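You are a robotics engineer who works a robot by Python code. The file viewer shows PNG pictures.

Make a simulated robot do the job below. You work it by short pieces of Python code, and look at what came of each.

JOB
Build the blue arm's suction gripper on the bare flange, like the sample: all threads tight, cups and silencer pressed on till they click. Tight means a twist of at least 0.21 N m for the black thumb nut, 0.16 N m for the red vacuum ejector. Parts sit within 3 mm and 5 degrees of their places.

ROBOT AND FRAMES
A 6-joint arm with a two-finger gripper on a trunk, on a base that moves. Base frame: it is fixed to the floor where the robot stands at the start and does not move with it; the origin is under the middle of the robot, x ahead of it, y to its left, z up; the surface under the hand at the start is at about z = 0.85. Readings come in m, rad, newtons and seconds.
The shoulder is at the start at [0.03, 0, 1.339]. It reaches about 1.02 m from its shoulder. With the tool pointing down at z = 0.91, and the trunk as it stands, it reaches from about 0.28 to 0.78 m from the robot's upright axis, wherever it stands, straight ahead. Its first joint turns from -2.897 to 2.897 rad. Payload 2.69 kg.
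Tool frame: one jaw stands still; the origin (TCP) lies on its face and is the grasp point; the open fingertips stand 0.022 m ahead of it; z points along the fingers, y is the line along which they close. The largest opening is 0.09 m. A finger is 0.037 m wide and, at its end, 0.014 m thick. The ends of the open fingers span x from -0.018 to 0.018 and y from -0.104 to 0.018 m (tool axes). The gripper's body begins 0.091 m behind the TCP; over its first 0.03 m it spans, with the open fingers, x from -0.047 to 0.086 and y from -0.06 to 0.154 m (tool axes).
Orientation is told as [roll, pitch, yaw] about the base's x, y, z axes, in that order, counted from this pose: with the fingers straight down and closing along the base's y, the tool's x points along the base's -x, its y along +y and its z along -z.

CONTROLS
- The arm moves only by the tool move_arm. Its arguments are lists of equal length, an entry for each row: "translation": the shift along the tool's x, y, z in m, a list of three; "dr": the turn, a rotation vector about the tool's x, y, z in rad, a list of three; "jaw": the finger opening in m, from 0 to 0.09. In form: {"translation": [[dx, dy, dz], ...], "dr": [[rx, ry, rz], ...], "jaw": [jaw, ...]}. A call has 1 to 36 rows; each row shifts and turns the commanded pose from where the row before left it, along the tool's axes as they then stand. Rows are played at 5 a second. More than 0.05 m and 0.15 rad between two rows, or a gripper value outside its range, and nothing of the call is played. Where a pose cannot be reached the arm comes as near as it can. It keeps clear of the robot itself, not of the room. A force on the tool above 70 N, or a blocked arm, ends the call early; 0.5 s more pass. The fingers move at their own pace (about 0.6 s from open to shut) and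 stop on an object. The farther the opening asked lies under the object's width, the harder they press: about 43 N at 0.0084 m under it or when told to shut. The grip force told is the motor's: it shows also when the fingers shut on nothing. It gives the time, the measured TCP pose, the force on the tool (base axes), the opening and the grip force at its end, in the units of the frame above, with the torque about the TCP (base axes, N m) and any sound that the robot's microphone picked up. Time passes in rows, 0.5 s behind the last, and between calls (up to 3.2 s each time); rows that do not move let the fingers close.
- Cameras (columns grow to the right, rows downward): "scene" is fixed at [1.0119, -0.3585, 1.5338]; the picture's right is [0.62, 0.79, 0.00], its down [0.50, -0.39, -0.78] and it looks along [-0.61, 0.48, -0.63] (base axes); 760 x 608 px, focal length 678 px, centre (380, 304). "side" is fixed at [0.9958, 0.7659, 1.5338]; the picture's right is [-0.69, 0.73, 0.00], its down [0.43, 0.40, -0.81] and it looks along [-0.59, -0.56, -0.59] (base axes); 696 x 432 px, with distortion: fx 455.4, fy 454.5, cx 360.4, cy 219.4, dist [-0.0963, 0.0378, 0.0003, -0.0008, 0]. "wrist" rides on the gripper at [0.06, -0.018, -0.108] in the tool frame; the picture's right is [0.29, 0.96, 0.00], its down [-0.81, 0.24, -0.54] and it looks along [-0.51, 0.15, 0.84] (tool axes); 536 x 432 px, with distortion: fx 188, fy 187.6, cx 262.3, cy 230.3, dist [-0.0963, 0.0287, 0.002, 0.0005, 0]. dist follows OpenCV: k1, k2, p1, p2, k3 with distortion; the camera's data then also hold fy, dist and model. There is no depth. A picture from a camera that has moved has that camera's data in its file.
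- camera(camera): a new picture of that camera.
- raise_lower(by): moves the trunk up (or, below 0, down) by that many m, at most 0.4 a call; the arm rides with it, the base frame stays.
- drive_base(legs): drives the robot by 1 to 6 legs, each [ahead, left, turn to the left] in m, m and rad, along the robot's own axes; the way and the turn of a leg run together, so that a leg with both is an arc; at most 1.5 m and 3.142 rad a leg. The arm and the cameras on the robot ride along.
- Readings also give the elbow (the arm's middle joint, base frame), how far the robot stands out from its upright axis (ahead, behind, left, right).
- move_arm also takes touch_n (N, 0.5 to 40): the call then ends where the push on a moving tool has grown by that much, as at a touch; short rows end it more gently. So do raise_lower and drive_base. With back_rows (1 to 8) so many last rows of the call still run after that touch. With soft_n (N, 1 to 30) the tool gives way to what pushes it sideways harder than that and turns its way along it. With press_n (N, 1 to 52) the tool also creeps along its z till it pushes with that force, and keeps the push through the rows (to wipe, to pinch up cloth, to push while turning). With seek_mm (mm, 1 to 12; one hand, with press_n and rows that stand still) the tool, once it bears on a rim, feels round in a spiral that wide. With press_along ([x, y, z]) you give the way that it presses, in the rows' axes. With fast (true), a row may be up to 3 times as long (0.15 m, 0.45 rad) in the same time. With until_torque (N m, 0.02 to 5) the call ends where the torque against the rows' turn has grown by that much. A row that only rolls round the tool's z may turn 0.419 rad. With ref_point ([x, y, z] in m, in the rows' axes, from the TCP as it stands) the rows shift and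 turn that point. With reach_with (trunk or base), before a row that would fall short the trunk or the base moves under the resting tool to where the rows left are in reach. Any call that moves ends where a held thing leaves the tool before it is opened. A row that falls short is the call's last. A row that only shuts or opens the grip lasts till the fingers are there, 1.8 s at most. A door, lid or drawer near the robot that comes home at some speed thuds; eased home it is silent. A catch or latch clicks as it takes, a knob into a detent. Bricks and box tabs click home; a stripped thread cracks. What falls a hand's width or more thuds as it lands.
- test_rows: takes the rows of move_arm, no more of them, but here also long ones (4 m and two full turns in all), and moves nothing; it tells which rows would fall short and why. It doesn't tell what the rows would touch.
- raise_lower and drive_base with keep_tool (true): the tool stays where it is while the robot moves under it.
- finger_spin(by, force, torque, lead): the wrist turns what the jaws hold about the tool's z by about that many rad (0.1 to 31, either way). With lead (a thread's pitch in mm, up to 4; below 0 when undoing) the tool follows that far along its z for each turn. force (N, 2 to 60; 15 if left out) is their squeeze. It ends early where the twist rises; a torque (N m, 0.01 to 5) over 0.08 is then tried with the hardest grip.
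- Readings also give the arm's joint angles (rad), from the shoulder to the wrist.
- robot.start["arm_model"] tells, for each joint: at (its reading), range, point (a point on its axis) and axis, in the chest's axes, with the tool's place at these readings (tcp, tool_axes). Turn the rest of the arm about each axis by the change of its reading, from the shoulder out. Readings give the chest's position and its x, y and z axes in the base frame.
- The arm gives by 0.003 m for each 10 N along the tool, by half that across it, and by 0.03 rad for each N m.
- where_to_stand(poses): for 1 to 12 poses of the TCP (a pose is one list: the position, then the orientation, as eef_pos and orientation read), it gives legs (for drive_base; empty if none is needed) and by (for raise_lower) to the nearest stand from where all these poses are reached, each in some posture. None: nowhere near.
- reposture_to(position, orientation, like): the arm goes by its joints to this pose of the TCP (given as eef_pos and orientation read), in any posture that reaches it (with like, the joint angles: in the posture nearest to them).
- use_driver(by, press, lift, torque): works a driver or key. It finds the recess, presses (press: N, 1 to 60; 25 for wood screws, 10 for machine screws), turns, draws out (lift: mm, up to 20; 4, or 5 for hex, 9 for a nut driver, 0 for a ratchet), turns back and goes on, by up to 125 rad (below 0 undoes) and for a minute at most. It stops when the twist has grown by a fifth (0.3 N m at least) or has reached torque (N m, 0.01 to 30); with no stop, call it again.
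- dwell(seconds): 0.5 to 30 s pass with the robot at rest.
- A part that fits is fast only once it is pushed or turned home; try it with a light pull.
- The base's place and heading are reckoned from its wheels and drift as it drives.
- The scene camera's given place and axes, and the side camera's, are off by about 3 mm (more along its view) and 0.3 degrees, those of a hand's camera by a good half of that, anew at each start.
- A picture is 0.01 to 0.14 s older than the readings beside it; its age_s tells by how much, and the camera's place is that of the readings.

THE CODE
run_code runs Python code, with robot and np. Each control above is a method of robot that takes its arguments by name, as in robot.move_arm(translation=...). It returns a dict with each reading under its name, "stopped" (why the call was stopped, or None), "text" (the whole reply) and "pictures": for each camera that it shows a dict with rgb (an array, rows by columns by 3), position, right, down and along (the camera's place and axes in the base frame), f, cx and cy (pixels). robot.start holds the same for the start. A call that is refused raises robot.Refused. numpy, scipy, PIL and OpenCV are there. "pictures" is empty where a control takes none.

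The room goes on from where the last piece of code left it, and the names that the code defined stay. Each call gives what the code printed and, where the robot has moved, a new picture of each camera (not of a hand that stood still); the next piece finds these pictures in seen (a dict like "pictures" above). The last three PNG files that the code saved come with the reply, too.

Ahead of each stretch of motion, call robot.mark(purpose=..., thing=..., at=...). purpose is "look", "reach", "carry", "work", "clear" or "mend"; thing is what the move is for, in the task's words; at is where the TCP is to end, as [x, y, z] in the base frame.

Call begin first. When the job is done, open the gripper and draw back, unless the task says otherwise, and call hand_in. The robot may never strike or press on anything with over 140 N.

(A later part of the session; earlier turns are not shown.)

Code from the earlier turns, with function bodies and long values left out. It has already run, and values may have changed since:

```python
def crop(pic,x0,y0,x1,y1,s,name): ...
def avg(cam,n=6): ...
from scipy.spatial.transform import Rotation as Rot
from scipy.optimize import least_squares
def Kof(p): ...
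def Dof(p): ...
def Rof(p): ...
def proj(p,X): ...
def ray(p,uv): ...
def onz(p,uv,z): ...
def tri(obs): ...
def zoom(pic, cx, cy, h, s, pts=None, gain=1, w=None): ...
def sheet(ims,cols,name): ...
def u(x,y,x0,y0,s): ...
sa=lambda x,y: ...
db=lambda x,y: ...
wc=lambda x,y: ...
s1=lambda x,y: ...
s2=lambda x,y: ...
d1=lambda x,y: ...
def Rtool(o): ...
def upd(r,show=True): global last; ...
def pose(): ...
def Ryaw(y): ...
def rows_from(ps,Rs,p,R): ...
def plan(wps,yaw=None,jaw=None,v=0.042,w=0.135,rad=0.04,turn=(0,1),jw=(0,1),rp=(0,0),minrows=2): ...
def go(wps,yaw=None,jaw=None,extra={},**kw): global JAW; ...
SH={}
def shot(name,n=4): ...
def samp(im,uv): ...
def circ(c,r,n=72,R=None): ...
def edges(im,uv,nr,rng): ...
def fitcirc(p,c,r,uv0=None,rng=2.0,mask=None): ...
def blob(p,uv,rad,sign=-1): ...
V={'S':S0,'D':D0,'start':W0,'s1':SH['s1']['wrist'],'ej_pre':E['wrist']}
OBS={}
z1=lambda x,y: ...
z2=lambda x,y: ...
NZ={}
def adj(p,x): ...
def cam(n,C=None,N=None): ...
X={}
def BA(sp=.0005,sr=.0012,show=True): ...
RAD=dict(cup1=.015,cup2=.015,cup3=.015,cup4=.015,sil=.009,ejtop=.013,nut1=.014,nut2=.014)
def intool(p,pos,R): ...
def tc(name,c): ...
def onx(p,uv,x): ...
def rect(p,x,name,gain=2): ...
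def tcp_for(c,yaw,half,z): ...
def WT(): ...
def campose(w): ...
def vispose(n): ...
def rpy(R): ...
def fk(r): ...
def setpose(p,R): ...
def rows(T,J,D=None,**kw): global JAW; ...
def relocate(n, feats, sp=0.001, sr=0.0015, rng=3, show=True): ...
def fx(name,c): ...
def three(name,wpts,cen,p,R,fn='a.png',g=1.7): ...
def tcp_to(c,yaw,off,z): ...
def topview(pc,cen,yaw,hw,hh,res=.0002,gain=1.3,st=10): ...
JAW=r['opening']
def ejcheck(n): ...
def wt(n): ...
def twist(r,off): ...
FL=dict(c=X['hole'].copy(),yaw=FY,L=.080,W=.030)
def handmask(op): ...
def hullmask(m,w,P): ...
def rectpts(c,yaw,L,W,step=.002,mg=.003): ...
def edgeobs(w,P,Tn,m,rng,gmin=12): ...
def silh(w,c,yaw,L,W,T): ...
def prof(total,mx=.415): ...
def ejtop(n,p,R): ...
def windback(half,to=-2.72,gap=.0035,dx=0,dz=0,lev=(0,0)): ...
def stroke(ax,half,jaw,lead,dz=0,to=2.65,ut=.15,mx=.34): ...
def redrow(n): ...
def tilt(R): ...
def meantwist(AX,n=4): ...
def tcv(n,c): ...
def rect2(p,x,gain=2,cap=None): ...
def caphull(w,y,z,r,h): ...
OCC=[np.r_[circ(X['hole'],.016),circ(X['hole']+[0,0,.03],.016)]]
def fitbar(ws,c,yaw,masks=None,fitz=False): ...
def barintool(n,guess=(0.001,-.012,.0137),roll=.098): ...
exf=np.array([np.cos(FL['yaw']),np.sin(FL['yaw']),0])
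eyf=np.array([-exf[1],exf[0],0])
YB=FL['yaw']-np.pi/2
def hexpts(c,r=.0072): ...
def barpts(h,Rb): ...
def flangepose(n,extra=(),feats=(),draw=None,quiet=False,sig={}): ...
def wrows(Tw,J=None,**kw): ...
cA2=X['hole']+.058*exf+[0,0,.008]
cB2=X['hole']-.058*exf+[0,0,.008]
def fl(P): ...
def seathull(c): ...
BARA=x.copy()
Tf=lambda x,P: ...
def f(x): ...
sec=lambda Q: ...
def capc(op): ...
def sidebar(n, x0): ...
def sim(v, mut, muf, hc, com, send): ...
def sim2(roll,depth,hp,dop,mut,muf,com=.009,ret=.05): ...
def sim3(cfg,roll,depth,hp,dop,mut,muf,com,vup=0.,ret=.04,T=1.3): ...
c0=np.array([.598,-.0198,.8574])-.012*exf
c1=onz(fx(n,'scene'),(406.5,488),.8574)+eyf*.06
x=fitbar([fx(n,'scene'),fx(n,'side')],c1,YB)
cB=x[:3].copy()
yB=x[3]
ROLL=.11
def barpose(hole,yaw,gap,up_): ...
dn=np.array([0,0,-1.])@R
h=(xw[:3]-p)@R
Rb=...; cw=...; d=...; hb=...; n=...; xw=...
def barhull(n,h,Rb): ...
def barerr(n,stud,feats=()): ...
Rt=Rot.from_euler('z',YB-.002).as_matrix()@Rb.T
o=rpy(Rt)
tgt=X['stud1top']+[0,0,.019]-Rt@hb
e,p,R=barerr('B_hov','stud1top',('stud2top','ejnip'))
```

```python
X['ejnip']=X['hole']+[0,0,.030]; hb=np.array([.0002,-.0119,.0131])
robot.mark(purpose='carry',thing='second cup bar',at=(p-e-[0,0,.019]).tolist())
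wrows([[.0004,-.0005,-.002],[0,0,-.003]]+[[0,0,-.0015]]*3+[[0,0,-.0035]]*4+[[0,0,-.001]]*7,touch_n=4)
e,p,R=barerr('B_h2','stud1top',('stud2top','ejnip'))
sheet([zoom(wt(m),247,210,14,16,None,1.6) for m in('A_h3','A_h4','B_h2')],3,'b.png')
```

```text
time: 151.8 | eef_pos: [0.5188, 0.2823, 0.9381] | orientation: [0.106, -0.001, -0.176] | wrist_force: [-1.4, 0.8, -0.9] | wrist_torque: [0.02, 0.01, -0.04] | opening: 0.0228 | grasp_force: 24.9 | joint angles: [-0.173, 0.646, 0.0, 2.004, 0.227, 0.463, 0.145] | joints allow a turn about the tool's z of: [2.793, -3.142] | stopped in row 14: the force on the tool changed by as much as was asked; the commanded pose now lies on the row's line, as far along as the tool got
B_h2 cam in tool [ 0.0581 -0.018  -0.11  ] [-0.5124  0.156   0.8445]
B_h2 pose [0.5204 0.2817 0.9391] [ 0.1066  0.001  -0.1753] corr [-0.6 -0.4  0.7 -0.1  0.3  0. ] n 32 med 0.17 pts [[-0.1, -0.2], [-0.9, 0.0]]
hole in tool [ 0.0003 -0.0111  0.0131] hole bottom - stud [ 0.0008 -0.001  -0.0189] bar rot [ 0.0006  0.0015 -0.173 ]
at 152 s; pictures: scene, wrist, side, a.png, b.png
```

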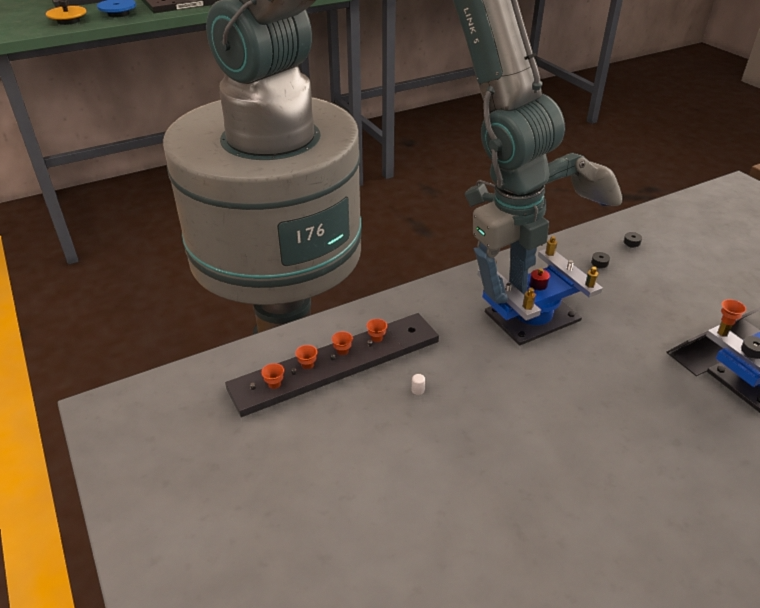

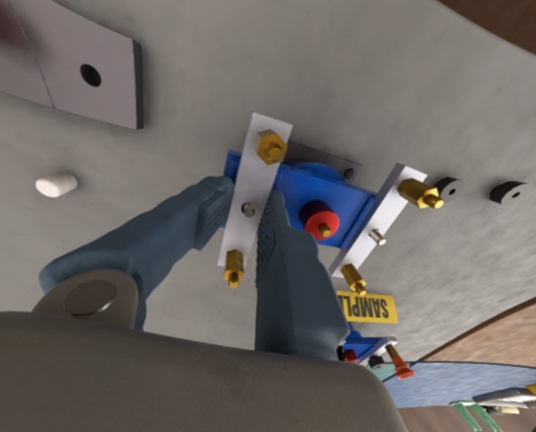

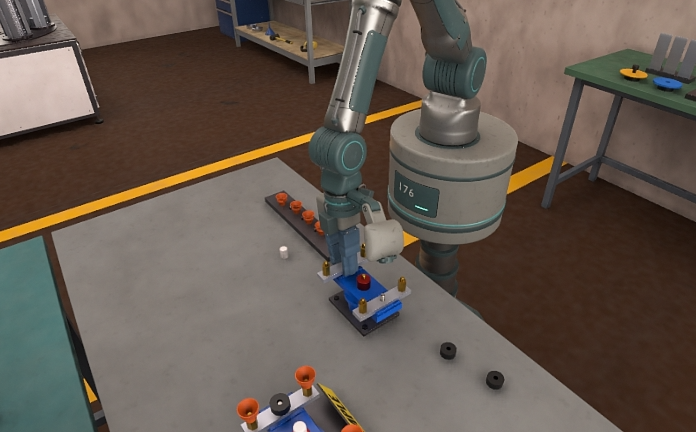

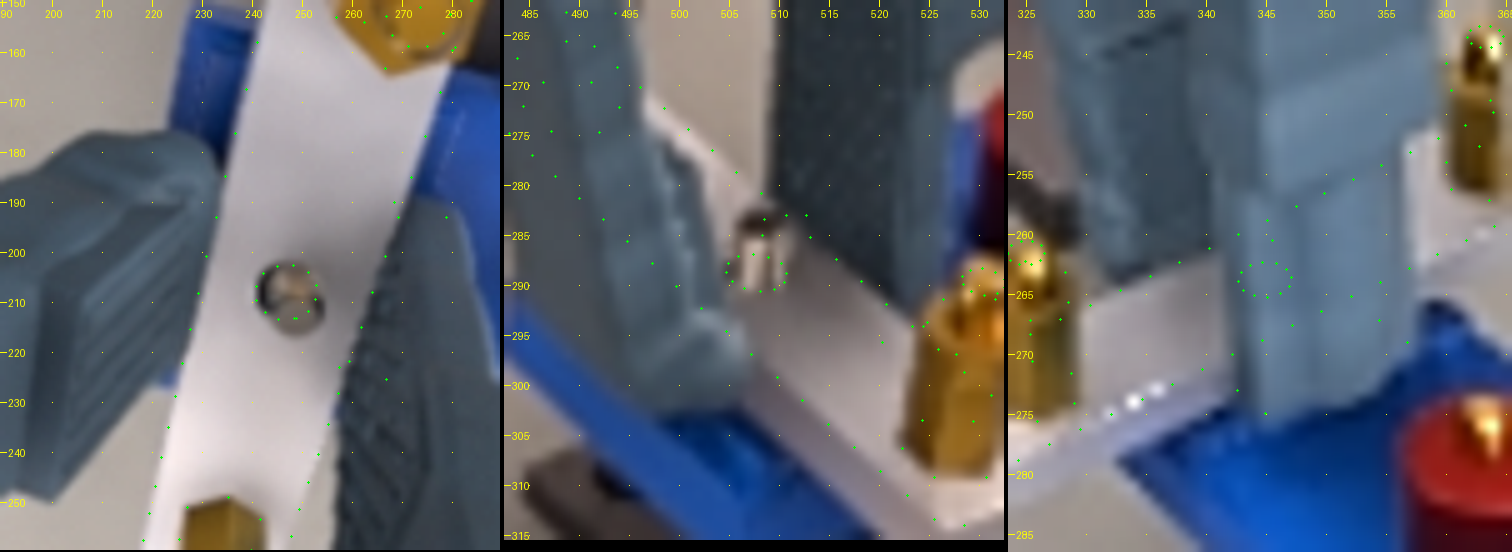

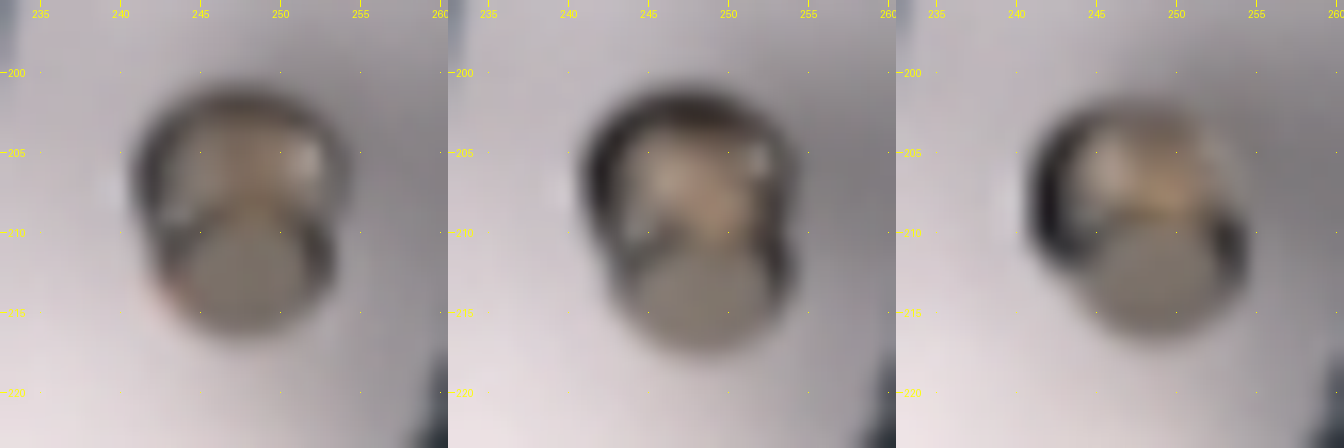

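```python
rows([[.0006,.001,0]],JAW)
e,p,R=barerr('B_h3','stud1top',('stud2top','ejnip'))
sheet([zoom(wt(m),247,210,14,16,None,1.6) for m in('A_h3','B_h2','B_h3')],3,'b.png')
```

```text
time: 152.5 | eef_pos: [0.5185, 0.2828, 0.9382] | orientation: [0.106, -0.003, -0.176] | wrist_force: [-0.1, -0.6, -1.0] | wrist_torque: [0.03, 0.03, -0.01] | opening: 0.0228 | grasp_force: 24.9 | joint angles: [-0.175, 0.646, 0.0, 2.005, 0.227, 0.459, 0.147] | joints allow a turn about the tool's z of: [2.793, -3.142]
B_h3 cam in tool [ 0.058 -0.018 -0.11 ] [-0.5116  0.156   0.845 ]
B_h3 pose [0.5203 0.2819 0.9396] [ 0.1064 -0.0003 -0.1748] corr [-0.8 -0.1  0.5  0.1  0.3  0.1] n 31 med 0.12 pts [[0.0, -0.1], [-1.1, -0.0]]
hole in tool [ 0.0002 -0.0114  0.0131] hole bottom - stud [ 0.0007 -0.0008 -0.0184] bar rot [ 0.0004  0.0001 -0.1724]
at 152 s; pictures: scene, wrist, side, a.png, b.png
```

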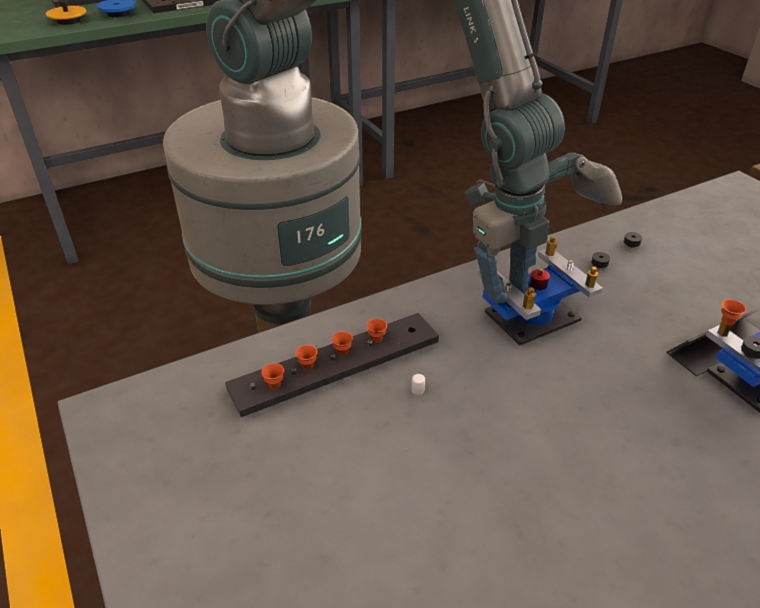

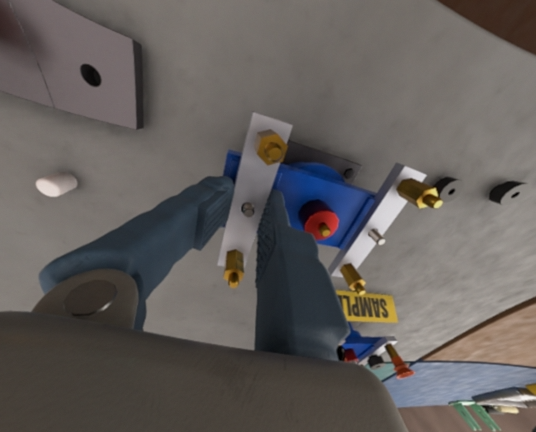

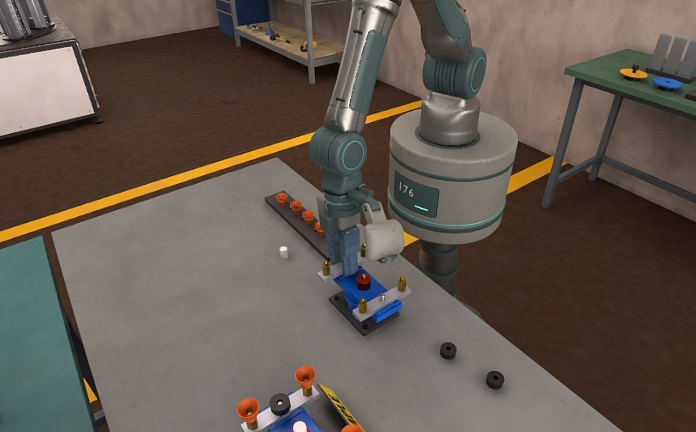

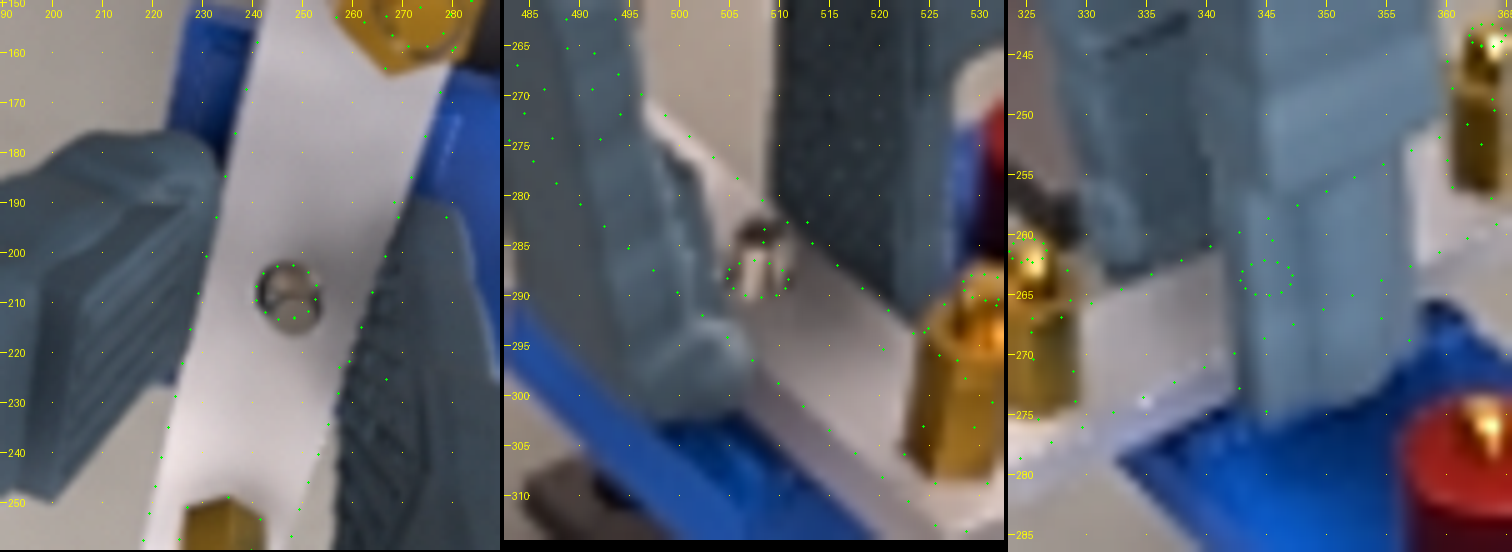

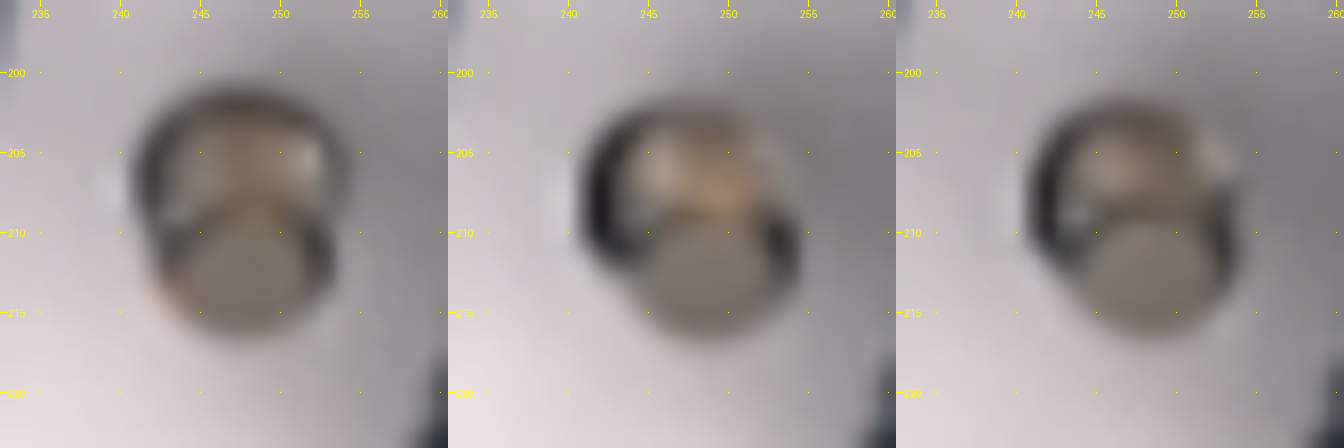

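```python
robot.mark(purpose='clear',thing='second cup bar',at=p.tolist())
rows([[.0003,.0005,0],[0,0,0],[0,0,0],[0,0,0]],[JAW]*3+[.036])
n='B_rel'; shot(n)
OCC.append(seathull(cB2))
p,R=flangepose(n,feats=('stud2top','ejnip'))
x=fitbar([cam(n),fx(n,'scene'),fx(n,'side')],cB2,YB,[handmask(.036),None,None],fitz=True); print(x[:3]-cB2,x[3]-YB)
three(n,barpts(cB2,Rot.from_euler('z',YB).as_matrix()),cB2,p,R,g=1.4)
```

```text
time: 153.5 | eef_pos: [0.5184, 0.2838, 0.9378] | orientation: [0.106, -0.003, -0.176] | wrist_force: [0.4, 0.1, 0.0] | mean force: [-0.39, 0.07, -0.92] | wrist_torque: [-0.02, 0.0, 0.0] | opening: 0.0361 | grasp_force: 0.2 | joint angles: [-0.178, 0.646, 0.0, 2.004, 0.225, 0.461, 0.152] | joints allow a turn about the tool's z of: [2.793, -3.142]
B_rel cam in tool [ 0.0591 -0.018  -0.1105] [-0.5132  0.1551  0.8441]
B_rel pose [0.5197 0.2837 0.9394] [ 0.1064 -0.0017 -0.1765] corr [-0.3  0.2  1.1 -0.   0.1  0.1] n 31 med 0.19 pts [[-0.1, -0.2], [-1.1, 0.1]]
bar [ 0.5177  0.2717  0.9196 -0.1701] 209 0.14
[ 0.0001 -0.001   0.    ] -0.0005799344857254085
at 154 s; pictures: scene, wrist, side, a.png
```

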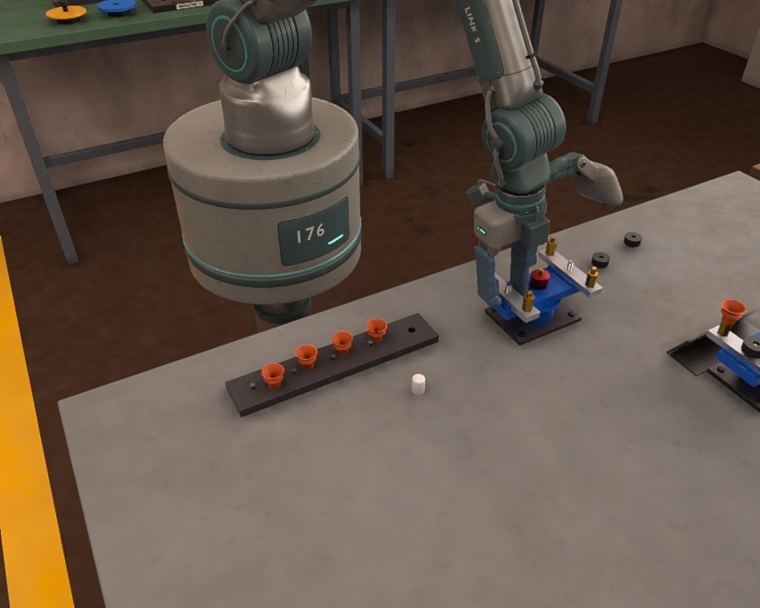

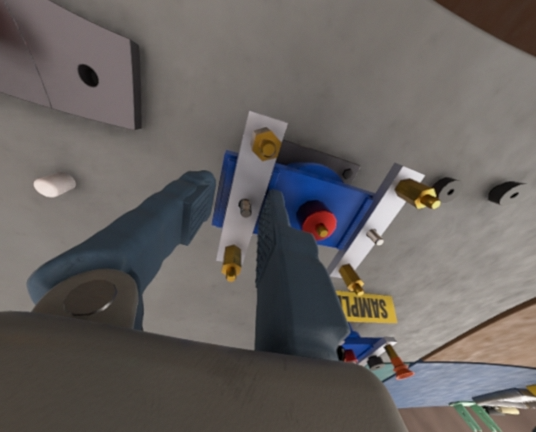

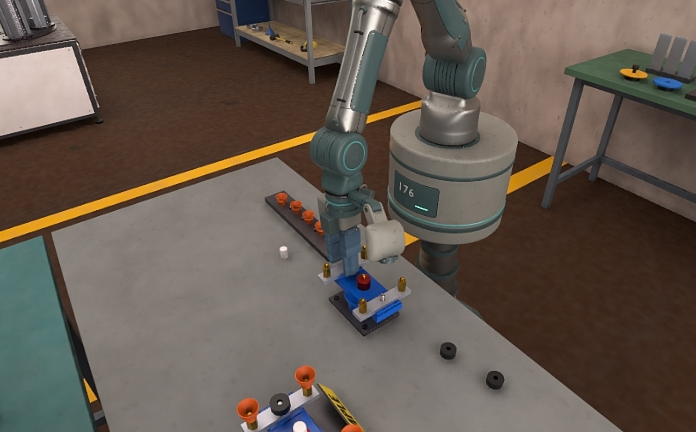

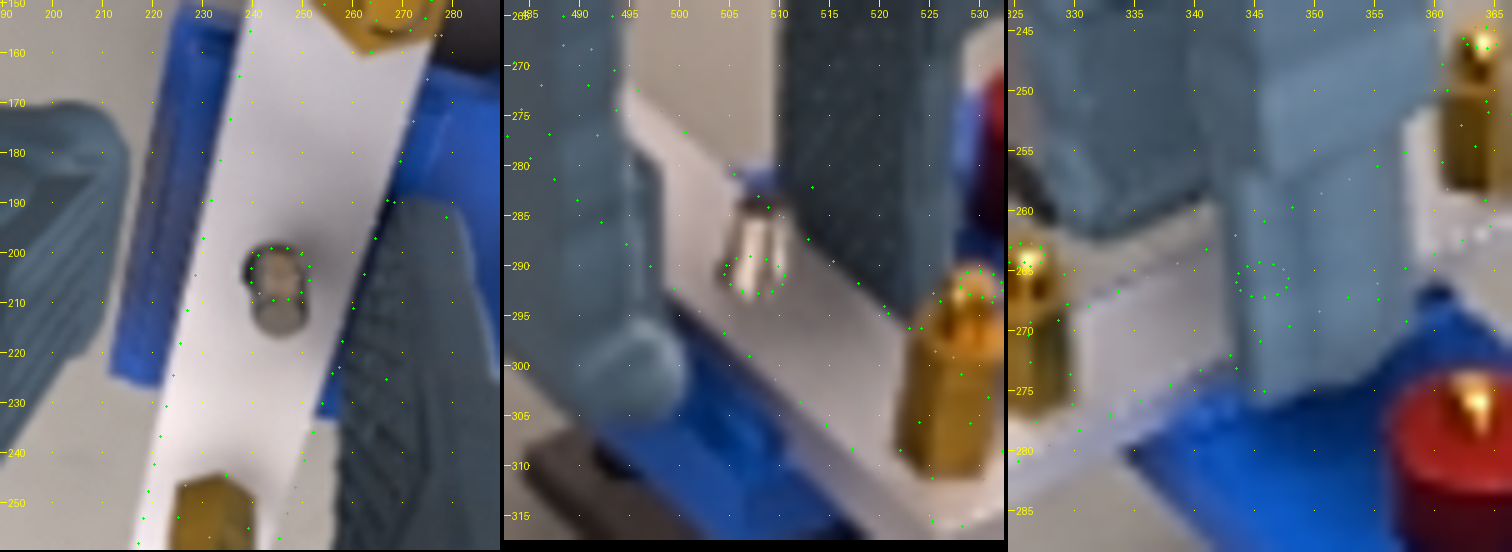

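```python
BARB=x.copy(); NR=.0147; RAD['nut1']=RAD['nut2']=.0148; Y0=YB+.95
Sx=fx(n,'scene'); print([np.round(fitcirc(Sx,X[k],.0148)[0]-OBS[k,'S'][0],2) for k in('nut1','nut2')])
setpose(p,R); tgt=tcp_for(X['nut1'],Y0,NR+.003,.900)
robot.mark(purpose='reach',thing='first black thumb nut',at=tgt.tolist())
go([[p[0],p[1],1.008],[tgt[0],tgt[1],1.005],tgt],yaw=Y0,turn=(.12,.9),rad=.04,v=.04)
n='N1_pre'; d=shot(n); V[n]=d['wrist']; p,R=relocate(n,['nut1','nut2','stud2top','ejnip'])
print('nut in tool',(X['nut1']-p)@R,tilt(R))
three(n,circ(X['nut1'],NR,12),X['nut1'],p,R,g=2)
```

```text
[array([0.03, 0.01]), array([-0.01, -0.  ])]
time: 156.6 | eef_pos: [0.495, 0.5346, 0.8977] | orientation: [-0.001, 0.004, 0.783] | wrist_force: [0.2, -0.3, 0.9] | wrist_torque: [-0.01, -0.03, 0.01] | opening: 0.0361 | grasp_force: 0.0 | joint angles: [-0.667, 0.869, 0.0, 1.655, -0.003, 0.616, -0.115] | joints allow a turn about the tool's z of: [3.142, -2.793]
   rows 13 err mm [ 0.6771 -0.0277 -2.3   ]
N1_pre cam in tool [ 0.0596 -0.0185 -0.1086] [-0.5145  0.1554  0.8433]
   nut1 [241.1 195.3] [-1.45  0.02] 14.74 0.19
   nut2 [294.7 269.9] [ 0.97 -0.75] 14.67 0.55
   stud2top [-2407.3 -1759.6] [0.7  0.46] 3.11 0.39
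   ejnip [-1.7415e+10 -1.7103e+10] [8.95 8.49] 3.0 0.42
N1_pre vis [0.4953 0.5346 0.8984] [-0.0012  0.0034  0.784 ] corr [-0.  0. -0.  0.  0.  0.] res [ 1.5 -0.  -1.   0.8 -0.7 -0.5 -0.  -0. ]
nut in tool [ 0.0006 -0.017   0.0328] [-0.0033  0.0016]
at 157 s; pictures: scene, wrist, side, a.png
```

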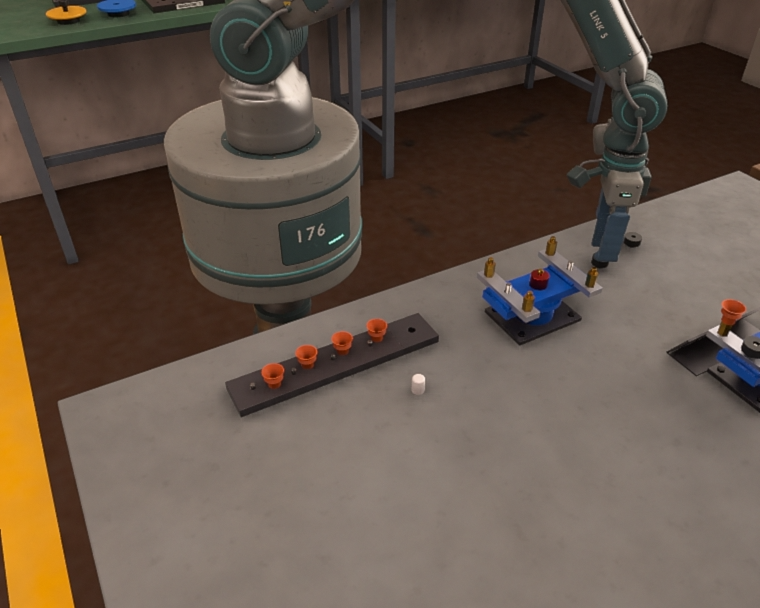

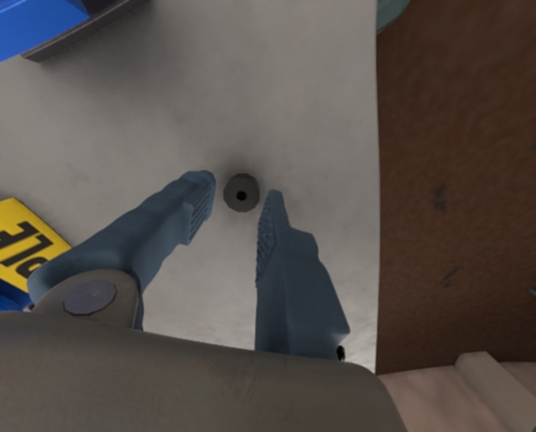

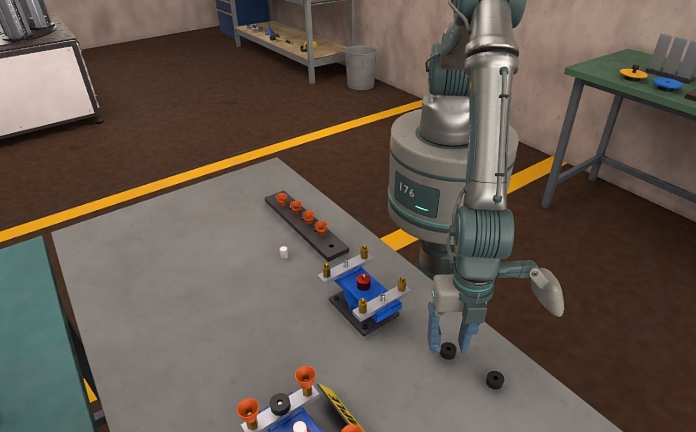

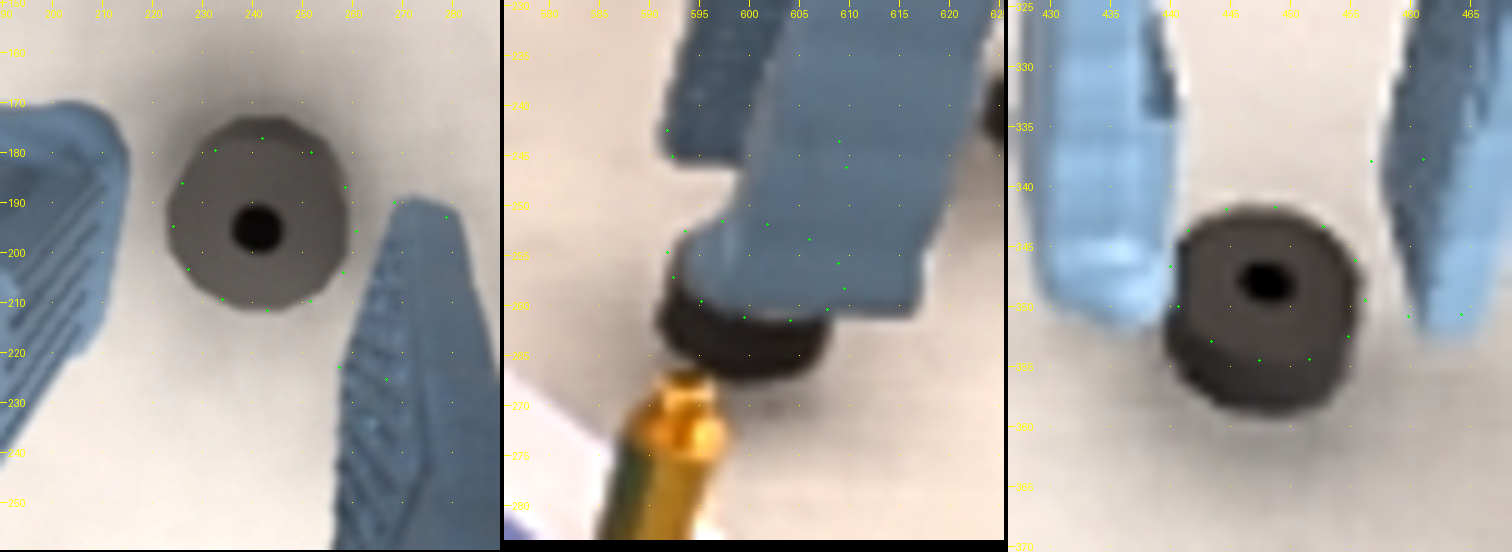

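```python
for k in('stud2top','ejnip','nut2'): OBS.pop((k,n),None)
RAD['nut1']=RAD['nut2']=.0042
p,R=relocate(n,['nut1']); h=(X['nut1']-p)@R; print(h)
robot.mark(purpose='reach',thing='first black thumb nut',at=tcp_for(X['nut1'],Y0,NR,.875).tolist())
dy=h[1]+NR
r=rows([[h[0]/2,dy*.2,.005]]*2+[[0,0,.005]]*2+[[0,0,.0013]]*7+[[0,dy*.55,-.002]],JAW,touch_n=3,back_rows=1)
r=rows([[0,0,0]],.0235)
n='N1_g'; d=shot(n); V[n]=d['wrist']; p,R=vispose(n)
def nutintool(n,g=(0,-.0146,.0095)):
    w=wt(n); c,rr,e=fitcirc(w,np.array(g),.0042,rng=3); q=onz(w,c,g[2]); c2,r2,e2=fitcirc(w,q,.0148,rng=1.5,mask=lambda n:abs(n[:,1])>.3); print('nut hole',c,round(rr,5),q,'rim',c2,round(r2,5),round(e2,2)); return c,q
c,q=nutintool(n); print('z by pose',(X['nut1']-p)@R)
three(n,circ(X['nut1'],NR,12),X['nut1'],p,R,g=2)
```

```text
nut1 [241.  195.4] [-1.49  0.13] 4.07 0.1
N1_pre vis [0.4942 0.5351 0.8982] [-0.0009  0.0035  0.7841] corr [ 1.1 -0.1  0.1 -0.  -0.3 -0.1] res [ 0.1 -0. ]
[ 0.0002 -0.0181  0.0327]
time: 160.0 | eef_pos: [0.4967, 0.5326, 0.8747] | orientation: [-0.001, 0.002, 0.783] | wrist_force: [-0.2, 0.6, -0.6] | wrist_torque: [0.01, 0.0, -0.01] | opening: 0.0361 | grasp_force: 0.0 | joint angles: [-0.661, 0.911, 0.0, 1.648, -0.003, 0.581, -0.119] | joints allow a turn about the tool's z of: [3.142, -2.793] | a touch in row 11; it went on from row 12
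time: 160.8 | eef_pos: [0.4967, 0.5323, 0.8739] | orientation: [-0.001, 0.006, 0.783] | wrist_force: [1.3, -0.1, 0.9] | mean force: [-0.23, -0.24, -0.19] | wrist_torque: [0.0, 0.01, -0.02] | opening: 0.0289 | grasp_force: 25.9 | joint angles: [-0.661, 0.915, 0.0, 1.642, -0.003, 0.586, -0.119] | joints allow a turn about the tool's z of: [3.142, -2.793]
N1_g cam in tool [ 0.0604 -0.0178 -0.1082] [-0.5122  0.1558  0.8446]
nut hole [242.0749 210.3779] 0.00404 [-0.0007 -0.0148  0.0095] rim [242.0741 210.3444] 0.0149 0.2
z by pose [-0.0008 -0.015   0.0084]
at 161 s; pictures: scene, wrist, side, a.png
```

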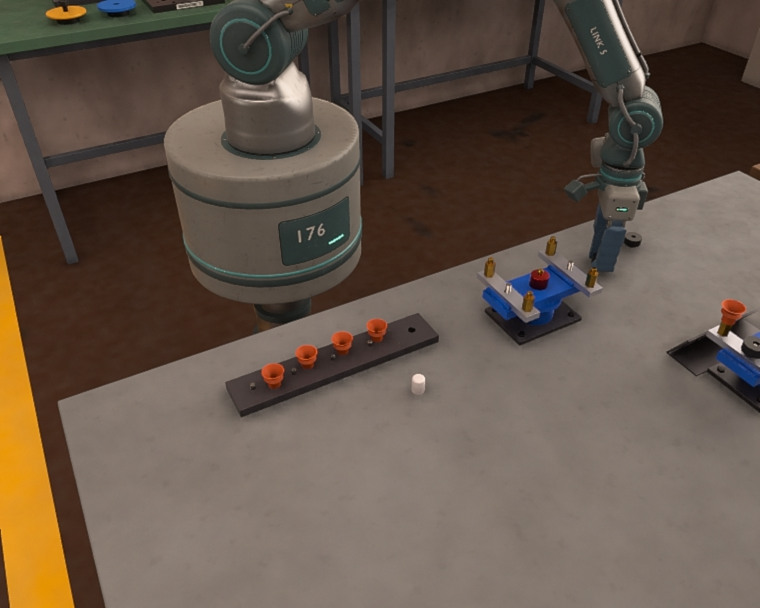

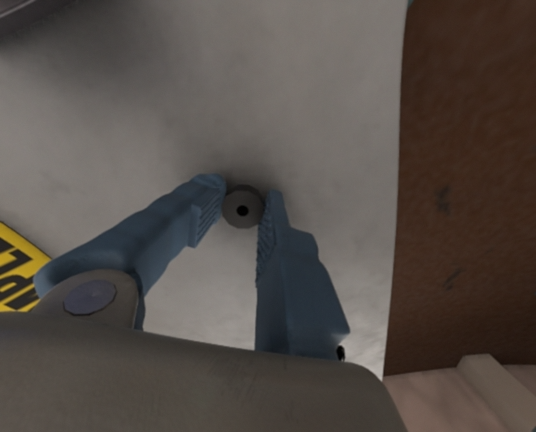

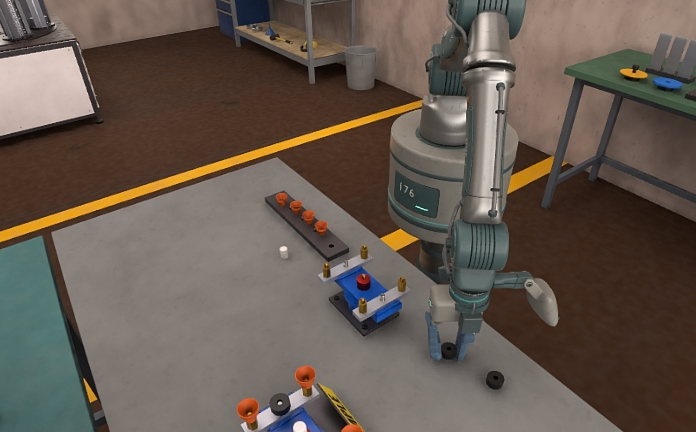

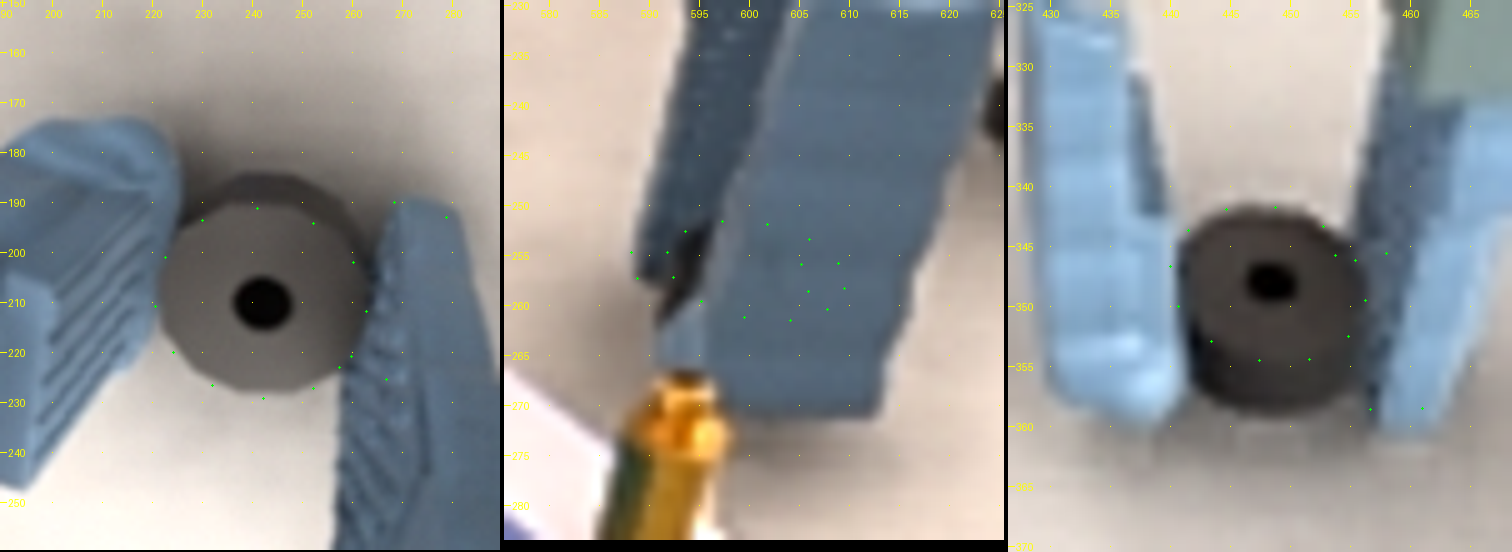

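```python
OFFN=np.array([-.0005,-.0148,.009])
def barframe(x): return Rot.from_euler('z',x[3]).as_matrix()
for nm,x in(('A',BARA),('B',BARB)):
    for s,t in((-1,'n'),(1,'f')):
        X[f'nip{nm}{t}']=np.r_[x[:2],cA2[2]]+barframe(x)@[s*.046,0,.030]; RAD[f'nip{nm}{t}']=.003
        OCC.append(np.r_[circ(X[f'nip{nm}{t}'],.007),circ(X[f'nip{nm}{t}']-[0,0,.008],.0095),circ(X[f'nip{nm}{t}']-[0,0,.03],.0095)])
setpose(p,R); tgt=tcp_to(X['stud1top'],Y0,OFFN,.970)
robot.mark(purpose='carry',thing='first black thumb nut',at=tgt.tolist())
go([[p[0],p[1],1.0],[tgt[0],tgt[1],1.003],tgt],yaw=Y0,rad=.04,v=.038)
n='N1_hov'; d=shot(n); V[n]=d['wrist']; c,q=nutintool(n)
def heldhull(n,off,r,h):
    p,R=campose(SH[n]['wrist']); return np.r_[circ(off,r),circ(off+[0,0,h],r)]@R.T+p
p,R=flangepose(n,[heldhull(n,OFFN,.017,.012)])
print('stud in tool',(X['stud1top']-p)@R,tilt(R))
zoom(V[n],250,210,100,5,proj(cam(n),np.r_[barpts(np.r_[BARA[:2],cA2[2]],barframe(BARA)),barpts(np.r_[BARB[:2],cA2[2]],barframe(BARB)),[X['ejnip'],X['stud2top']]]),1.3,w=120).save('b.png')
three(n,np.r_[circ(p+R@OFFN,NR,12),[X['stud1top']]],X['stud1top']+[0,0,.01],p,R,g=1.7)
```

```text
time: 163.8 | eef_pos: [0.5048, 0.2834, 0.9693] | orientation: [-0.004, -0.002, 0.777] | wrist_force: [-1.0, 0.7, -1.0] | wrist_torque: [0.0, 0.02, -0.01] | opening: 0.0289 | grasp_force: 24.9 | joint angles: [-0.232, 0.572, 0.0, 2.021, -0.007, 0.541, -0.541] | joints allow a turn about the tool's z of: [3.491, -2.443]
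   rows 13 err mm [-1.96    0.7451 -0.7   ]
N1_hov cam in tool [ 0.0587 -0.0192 -0.1078] [-0.5128  0.1521  0.845 ]
nut hole [242.0348 210.4285] 0.00418 [-0.0007 -0.0148  0.0095] rim [242.032  210.2378] 0.0149 0.21
N1_hov pose [0.5061 0.2828 0.9691] [-0.0063  0.0001  0.7751] corr [ 0.1 -0.3 -0.3 -0.1  0.  -0.1] n 44 med 0.12 pts []
stud in tool [-0.0009 -0.0152  0.0356] [-0.0046 -0.0043]
at 164 s; pictures: scene, wrist, side, b.png, a.png
```

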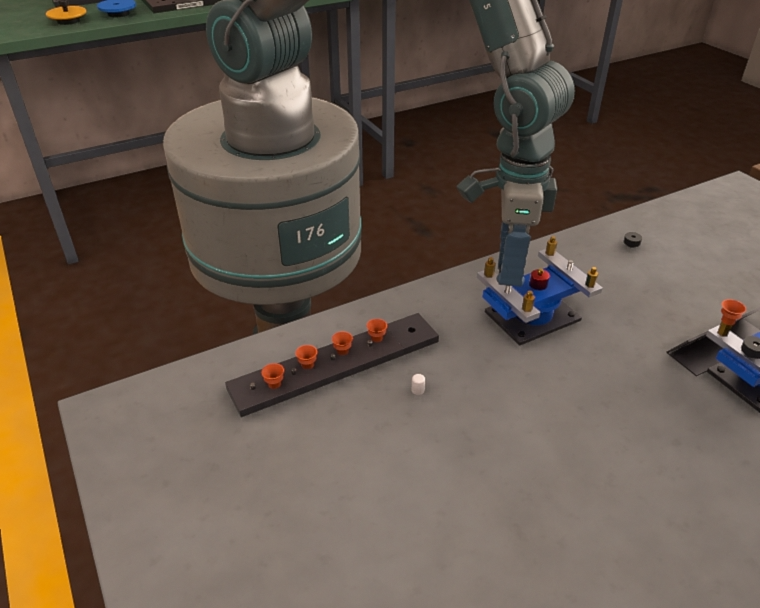

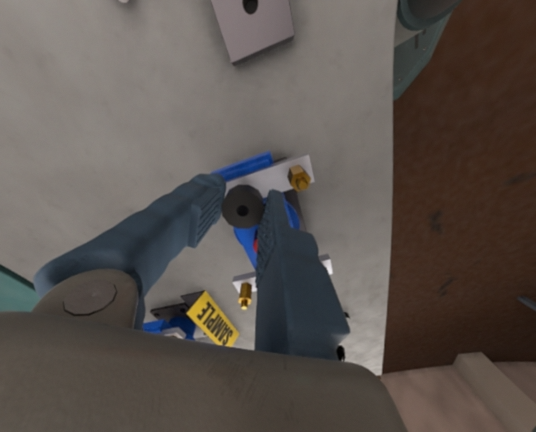

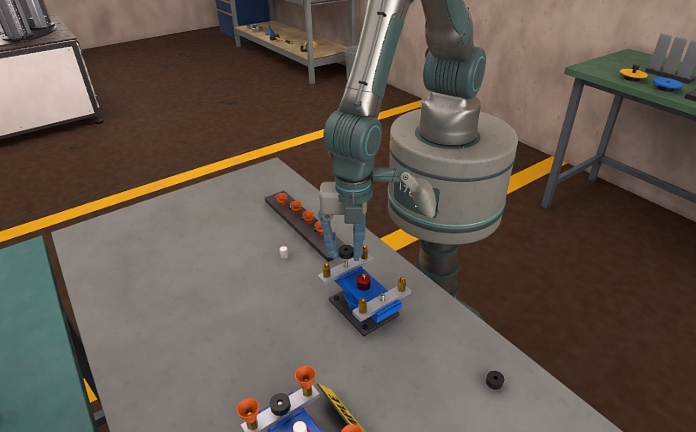

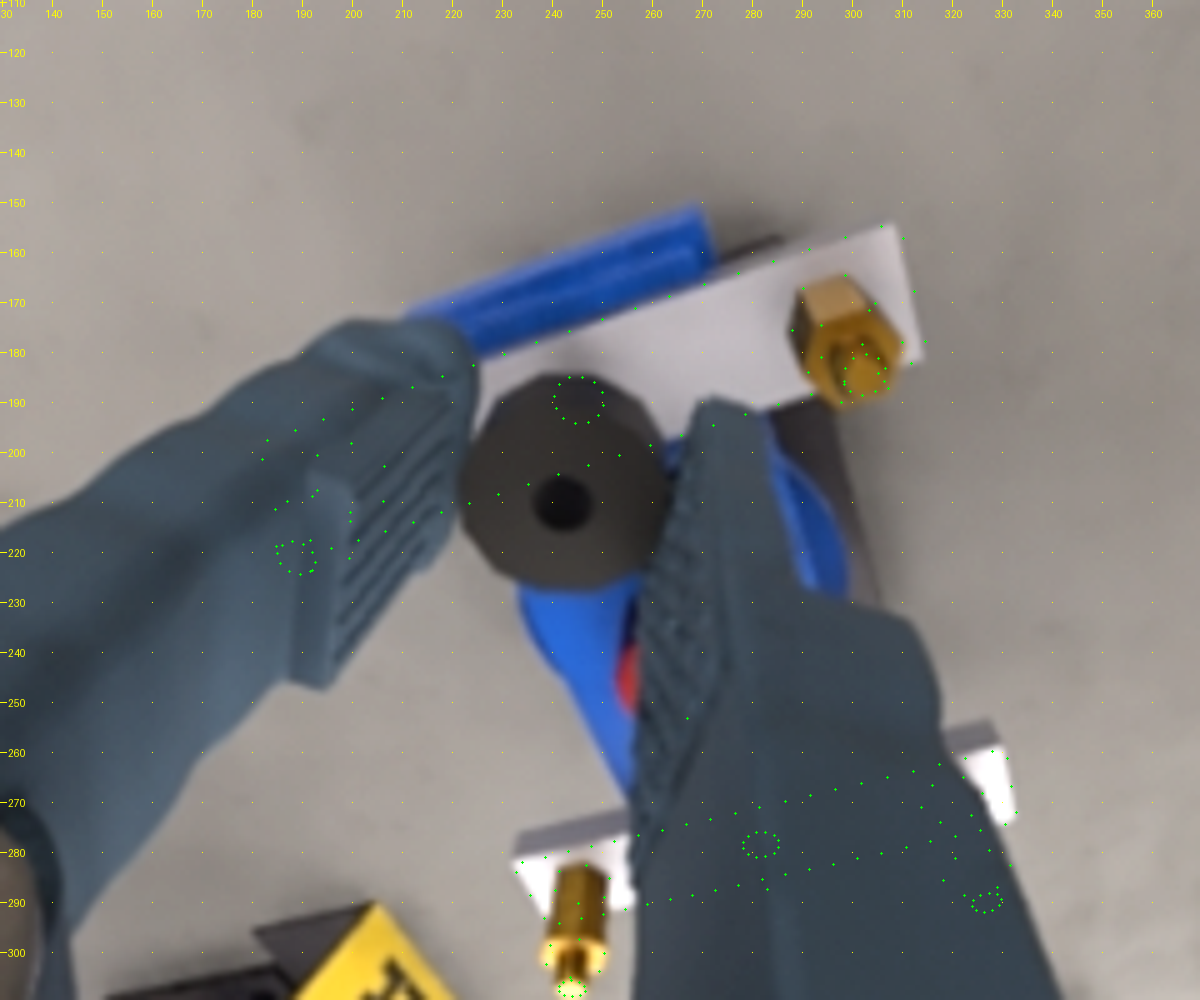

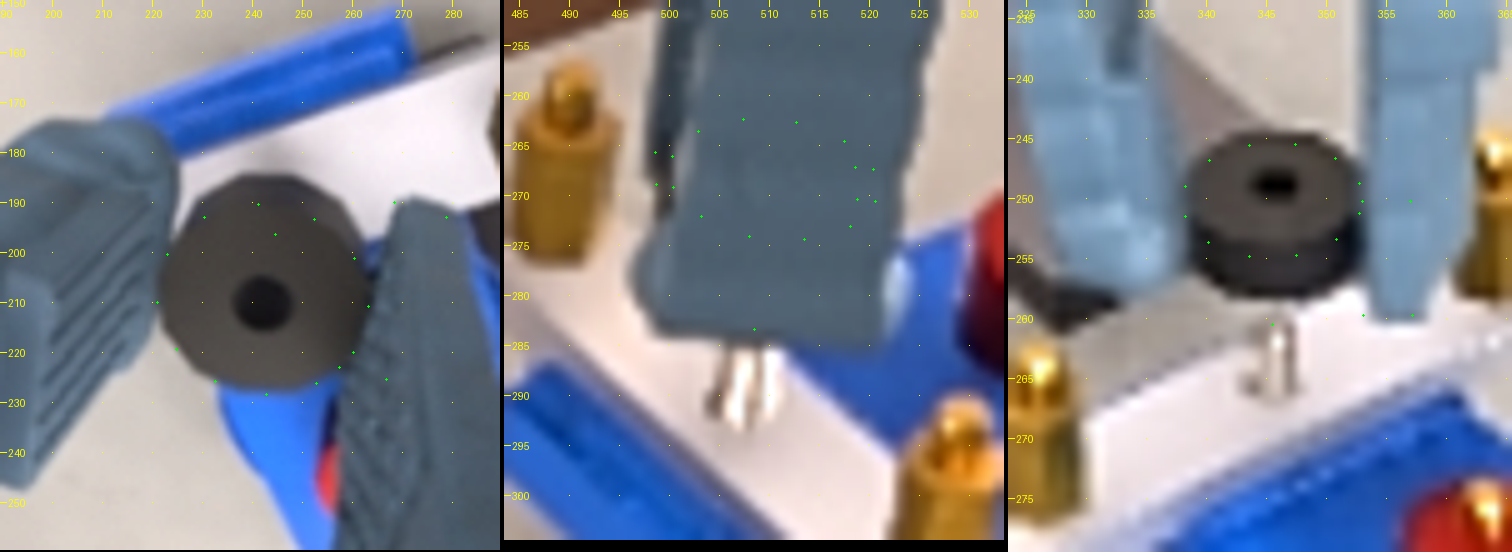

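```python
BARS={'A':np.r_[BARA[:2],cA2[2],BARA[3]],'B':np.r_[BARB[:2],cA2[2],BARB[3]]}
TOPOCC=[OCC[0]]+OCC[3:]
def hexedges(c,yaw,r=.0074):
    P=[];T=[]
    for i in range(6):
        a,b=[c+r*np.array([np.cos(yaw+j*np.pi/3),np.sin(yaw+j*np.pi/3),0]) for j in(i,i+1)]
        for t in(.33,.67): P.append(a+(b-a)*t);T.append((b-a)/r)
    return np.array(P),np.array(T)
def asmobs(n,x,extra,rng):
    w=cam(n,None,{n:x}); m0=handmask(SH[n]['open'])
    for Pq in extra: hullmask(m0,cam(n,None,{}),Pq)
    m1=m0.copy()
    for Pq in TOPOCC: hullmask(m1,w,Pq)
    m2=m1.copy()
    for Pq in OCC: hullmask(m2,w,Pq)
    ob={}
    wf=dict(w)
    if rng>=2:
        im=w['rgb'].astype(float); wf['rgb']=np.dstack([np.clip((im[...,2]-im[...,0])/(im[...,2]+im[...,0]+10),0,.4)*400]*3)
    P,Tn=silh(w,**FL); ob['F']=(P,)+edgeobs(wf,P,Tn,m2,rng,40 if rng>=2 else 15)
    for k,b in BARS.items():
        P,Tn=rectpts(b[:3],b[3],.06,.0121); ob[k]=(P,)+edgeobs(w,P,Tn,m1,min(rng,3),25)
    return ob
def rho6(z,k=6):
    o=np.array([z,np.ones_like(z),0*z]); t=1+z[k:]/.4; o[:,k:]=[.4*np.log(t),1/t,-2.5/t**2]; return o
def asmpose(n,extra=(),draw=None,quiet=False):
    V[n]=SH[n]['wrist']; x=np.zeros(6)
    for rng in(4,2,1.2,1.):
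        ob=asmobs(n,x,extra,rng); P=np.concatenate([o[0][o[1]] for o in ob.values()]); q=np.concatenate([o[2] for o in ob.values()]); nr=np.concatenate([o[3] for o in ob.values()])
        f=lambda x:np.r_[x/np.array([.001]*3+[.0013]*3),((proj(cam(n,None,{n:x}),P)-q)*nr).sum(1)/.8]
        s=least_squares(f,x,loss='soft_l1' if rng==4 else rho6,x_scale=1e-3); x=s.x
    NZ[n]=x; p,R=vispose(n); SH[n]['ob']=ob
    if not quiet: print(n,'pose',p,rpy(R),'corr',np.round(x*1e3,1),'n',{k:int(o[1].sum()) for k,o in ob.items()},'med',round(np.median(abs(s.fun[6:]))*.8,2))
    if draw: zoom(V[n],250,200,110,4,proj(cam(n),P),1.3,w=140).save(draw)
    return p,R
def refbars(ns):
    def f(y):
        o=[y[6:]/np.tile([.001]*3+[.0013]*3,len(ns)),y[:6]/[.0007,.0007,.01,.0007,.0007,.01]]
        for i,n in enumerate(ns):
            w=cam(n,None,{n:y[6+6*i:12+6*i]})
            for k,(P,ok,q,nr) in SH[n]['ob'].items():
                if k!='F': j='AB'.index(k)*3; b=BARS[k]; P=rectpts(b[:3]+[y[j],y[j+1],0],b[3]+y[j+2],.06,.0121)[0]
                if ok.any(): o.append(((proj(w,P[ok])-q)*nr).sum(1)/.8)
        return np.concatenate(o)
    y=least_squares(f,np.r_[np.zeros(6),np.concatenate([NZ[n] for n in ns])],loss=lambda z:rho6(z,6+6*len(ns)),x_scale=1e-3).x
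    for j,k in enumerate('AB'): BARS[k]=BARS[k]+[y[3*j],y[3*j+1],0,y[3*j+2]]
    print('bars',BARS['A'][:3]-cA2,BARS['A'][3]-YB,BARS['B'][:3]-cB2,BARS['B'][3]-YB)
OFFN=np.array([.0002,-.0148,.0077])
for it in range(2):
    asmpose('B_rel'); p,R=asmpose('N1_hov',[heldhull('N1_hov',OFFN,.017,.012)],draw='b.png')
    if it==0: refbars(['B_rel','N1_hov'])
print('stud in tool',(X['stud1top']-p)@R)
c=fitcirc(cam('B_rel'),X['stud1top'],.0036,rng=1.5,mask=lambda n:n[:,1]*np.sign(1)>-2)[0]; print(c,proj(cam('B_rel'),X['stud1top']))
D=fx('N1_hov','side'); cd=blob(D,(345.8,248.8),3.2); print(cd,(tri([(D,cd),(cam('N1_hov'),(242.03,210.4))])[0]-p)@R)
```

```text
B_rel pose [0.5198 0.2837 0.9392] [ 0.1062 -0.0016 -0.1771] corr [-0.2  0.1  1.3 -0.   0.6 -0.2] n {'F': 32, 'A': 108, 'B': 88} med 0.1
N1_hov pose [0.5055 0.2826 0.9704] [-0.0061 -0.0003  0.775 ] corr [ 0.5 -0.  -1.6  0.4 -0.  -0.2] n {'F': 45, 'A': 31, 'B': 40} med 0.1
bars [0.0003 0.0003 0.    ] -0.009125704878109708 [ 0.0002 -0.0009  0.    ] -0.0009682949300219013
B_rel pose [0.5198 0.2838 0.9391] [ 0.106  -0.0017 -0.1767] corr [-0.1  0.1  1.5 -0.1  0.6  0.2] n {'F': 31, 'A': 108, 'B': 88} med 0.1
N1_hov pose [0.5055 0.2827 0.9703] [-0.0061 -0.0001  0.7752] corr [ 0.6  0.  -1.6  0.2 -0.2 -0. ] n {'F': 46, 'A': 30, 'B': 40} med 0.11
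stud in tool [-0.0015 -0.0155  0.0367]
[245.6212 212.0096] [[245.6081 213.7309]]
[345.7956 248.9073] [ 0.0001 -0.0147  0.0079]
at 164 s; pictures: b.png
```

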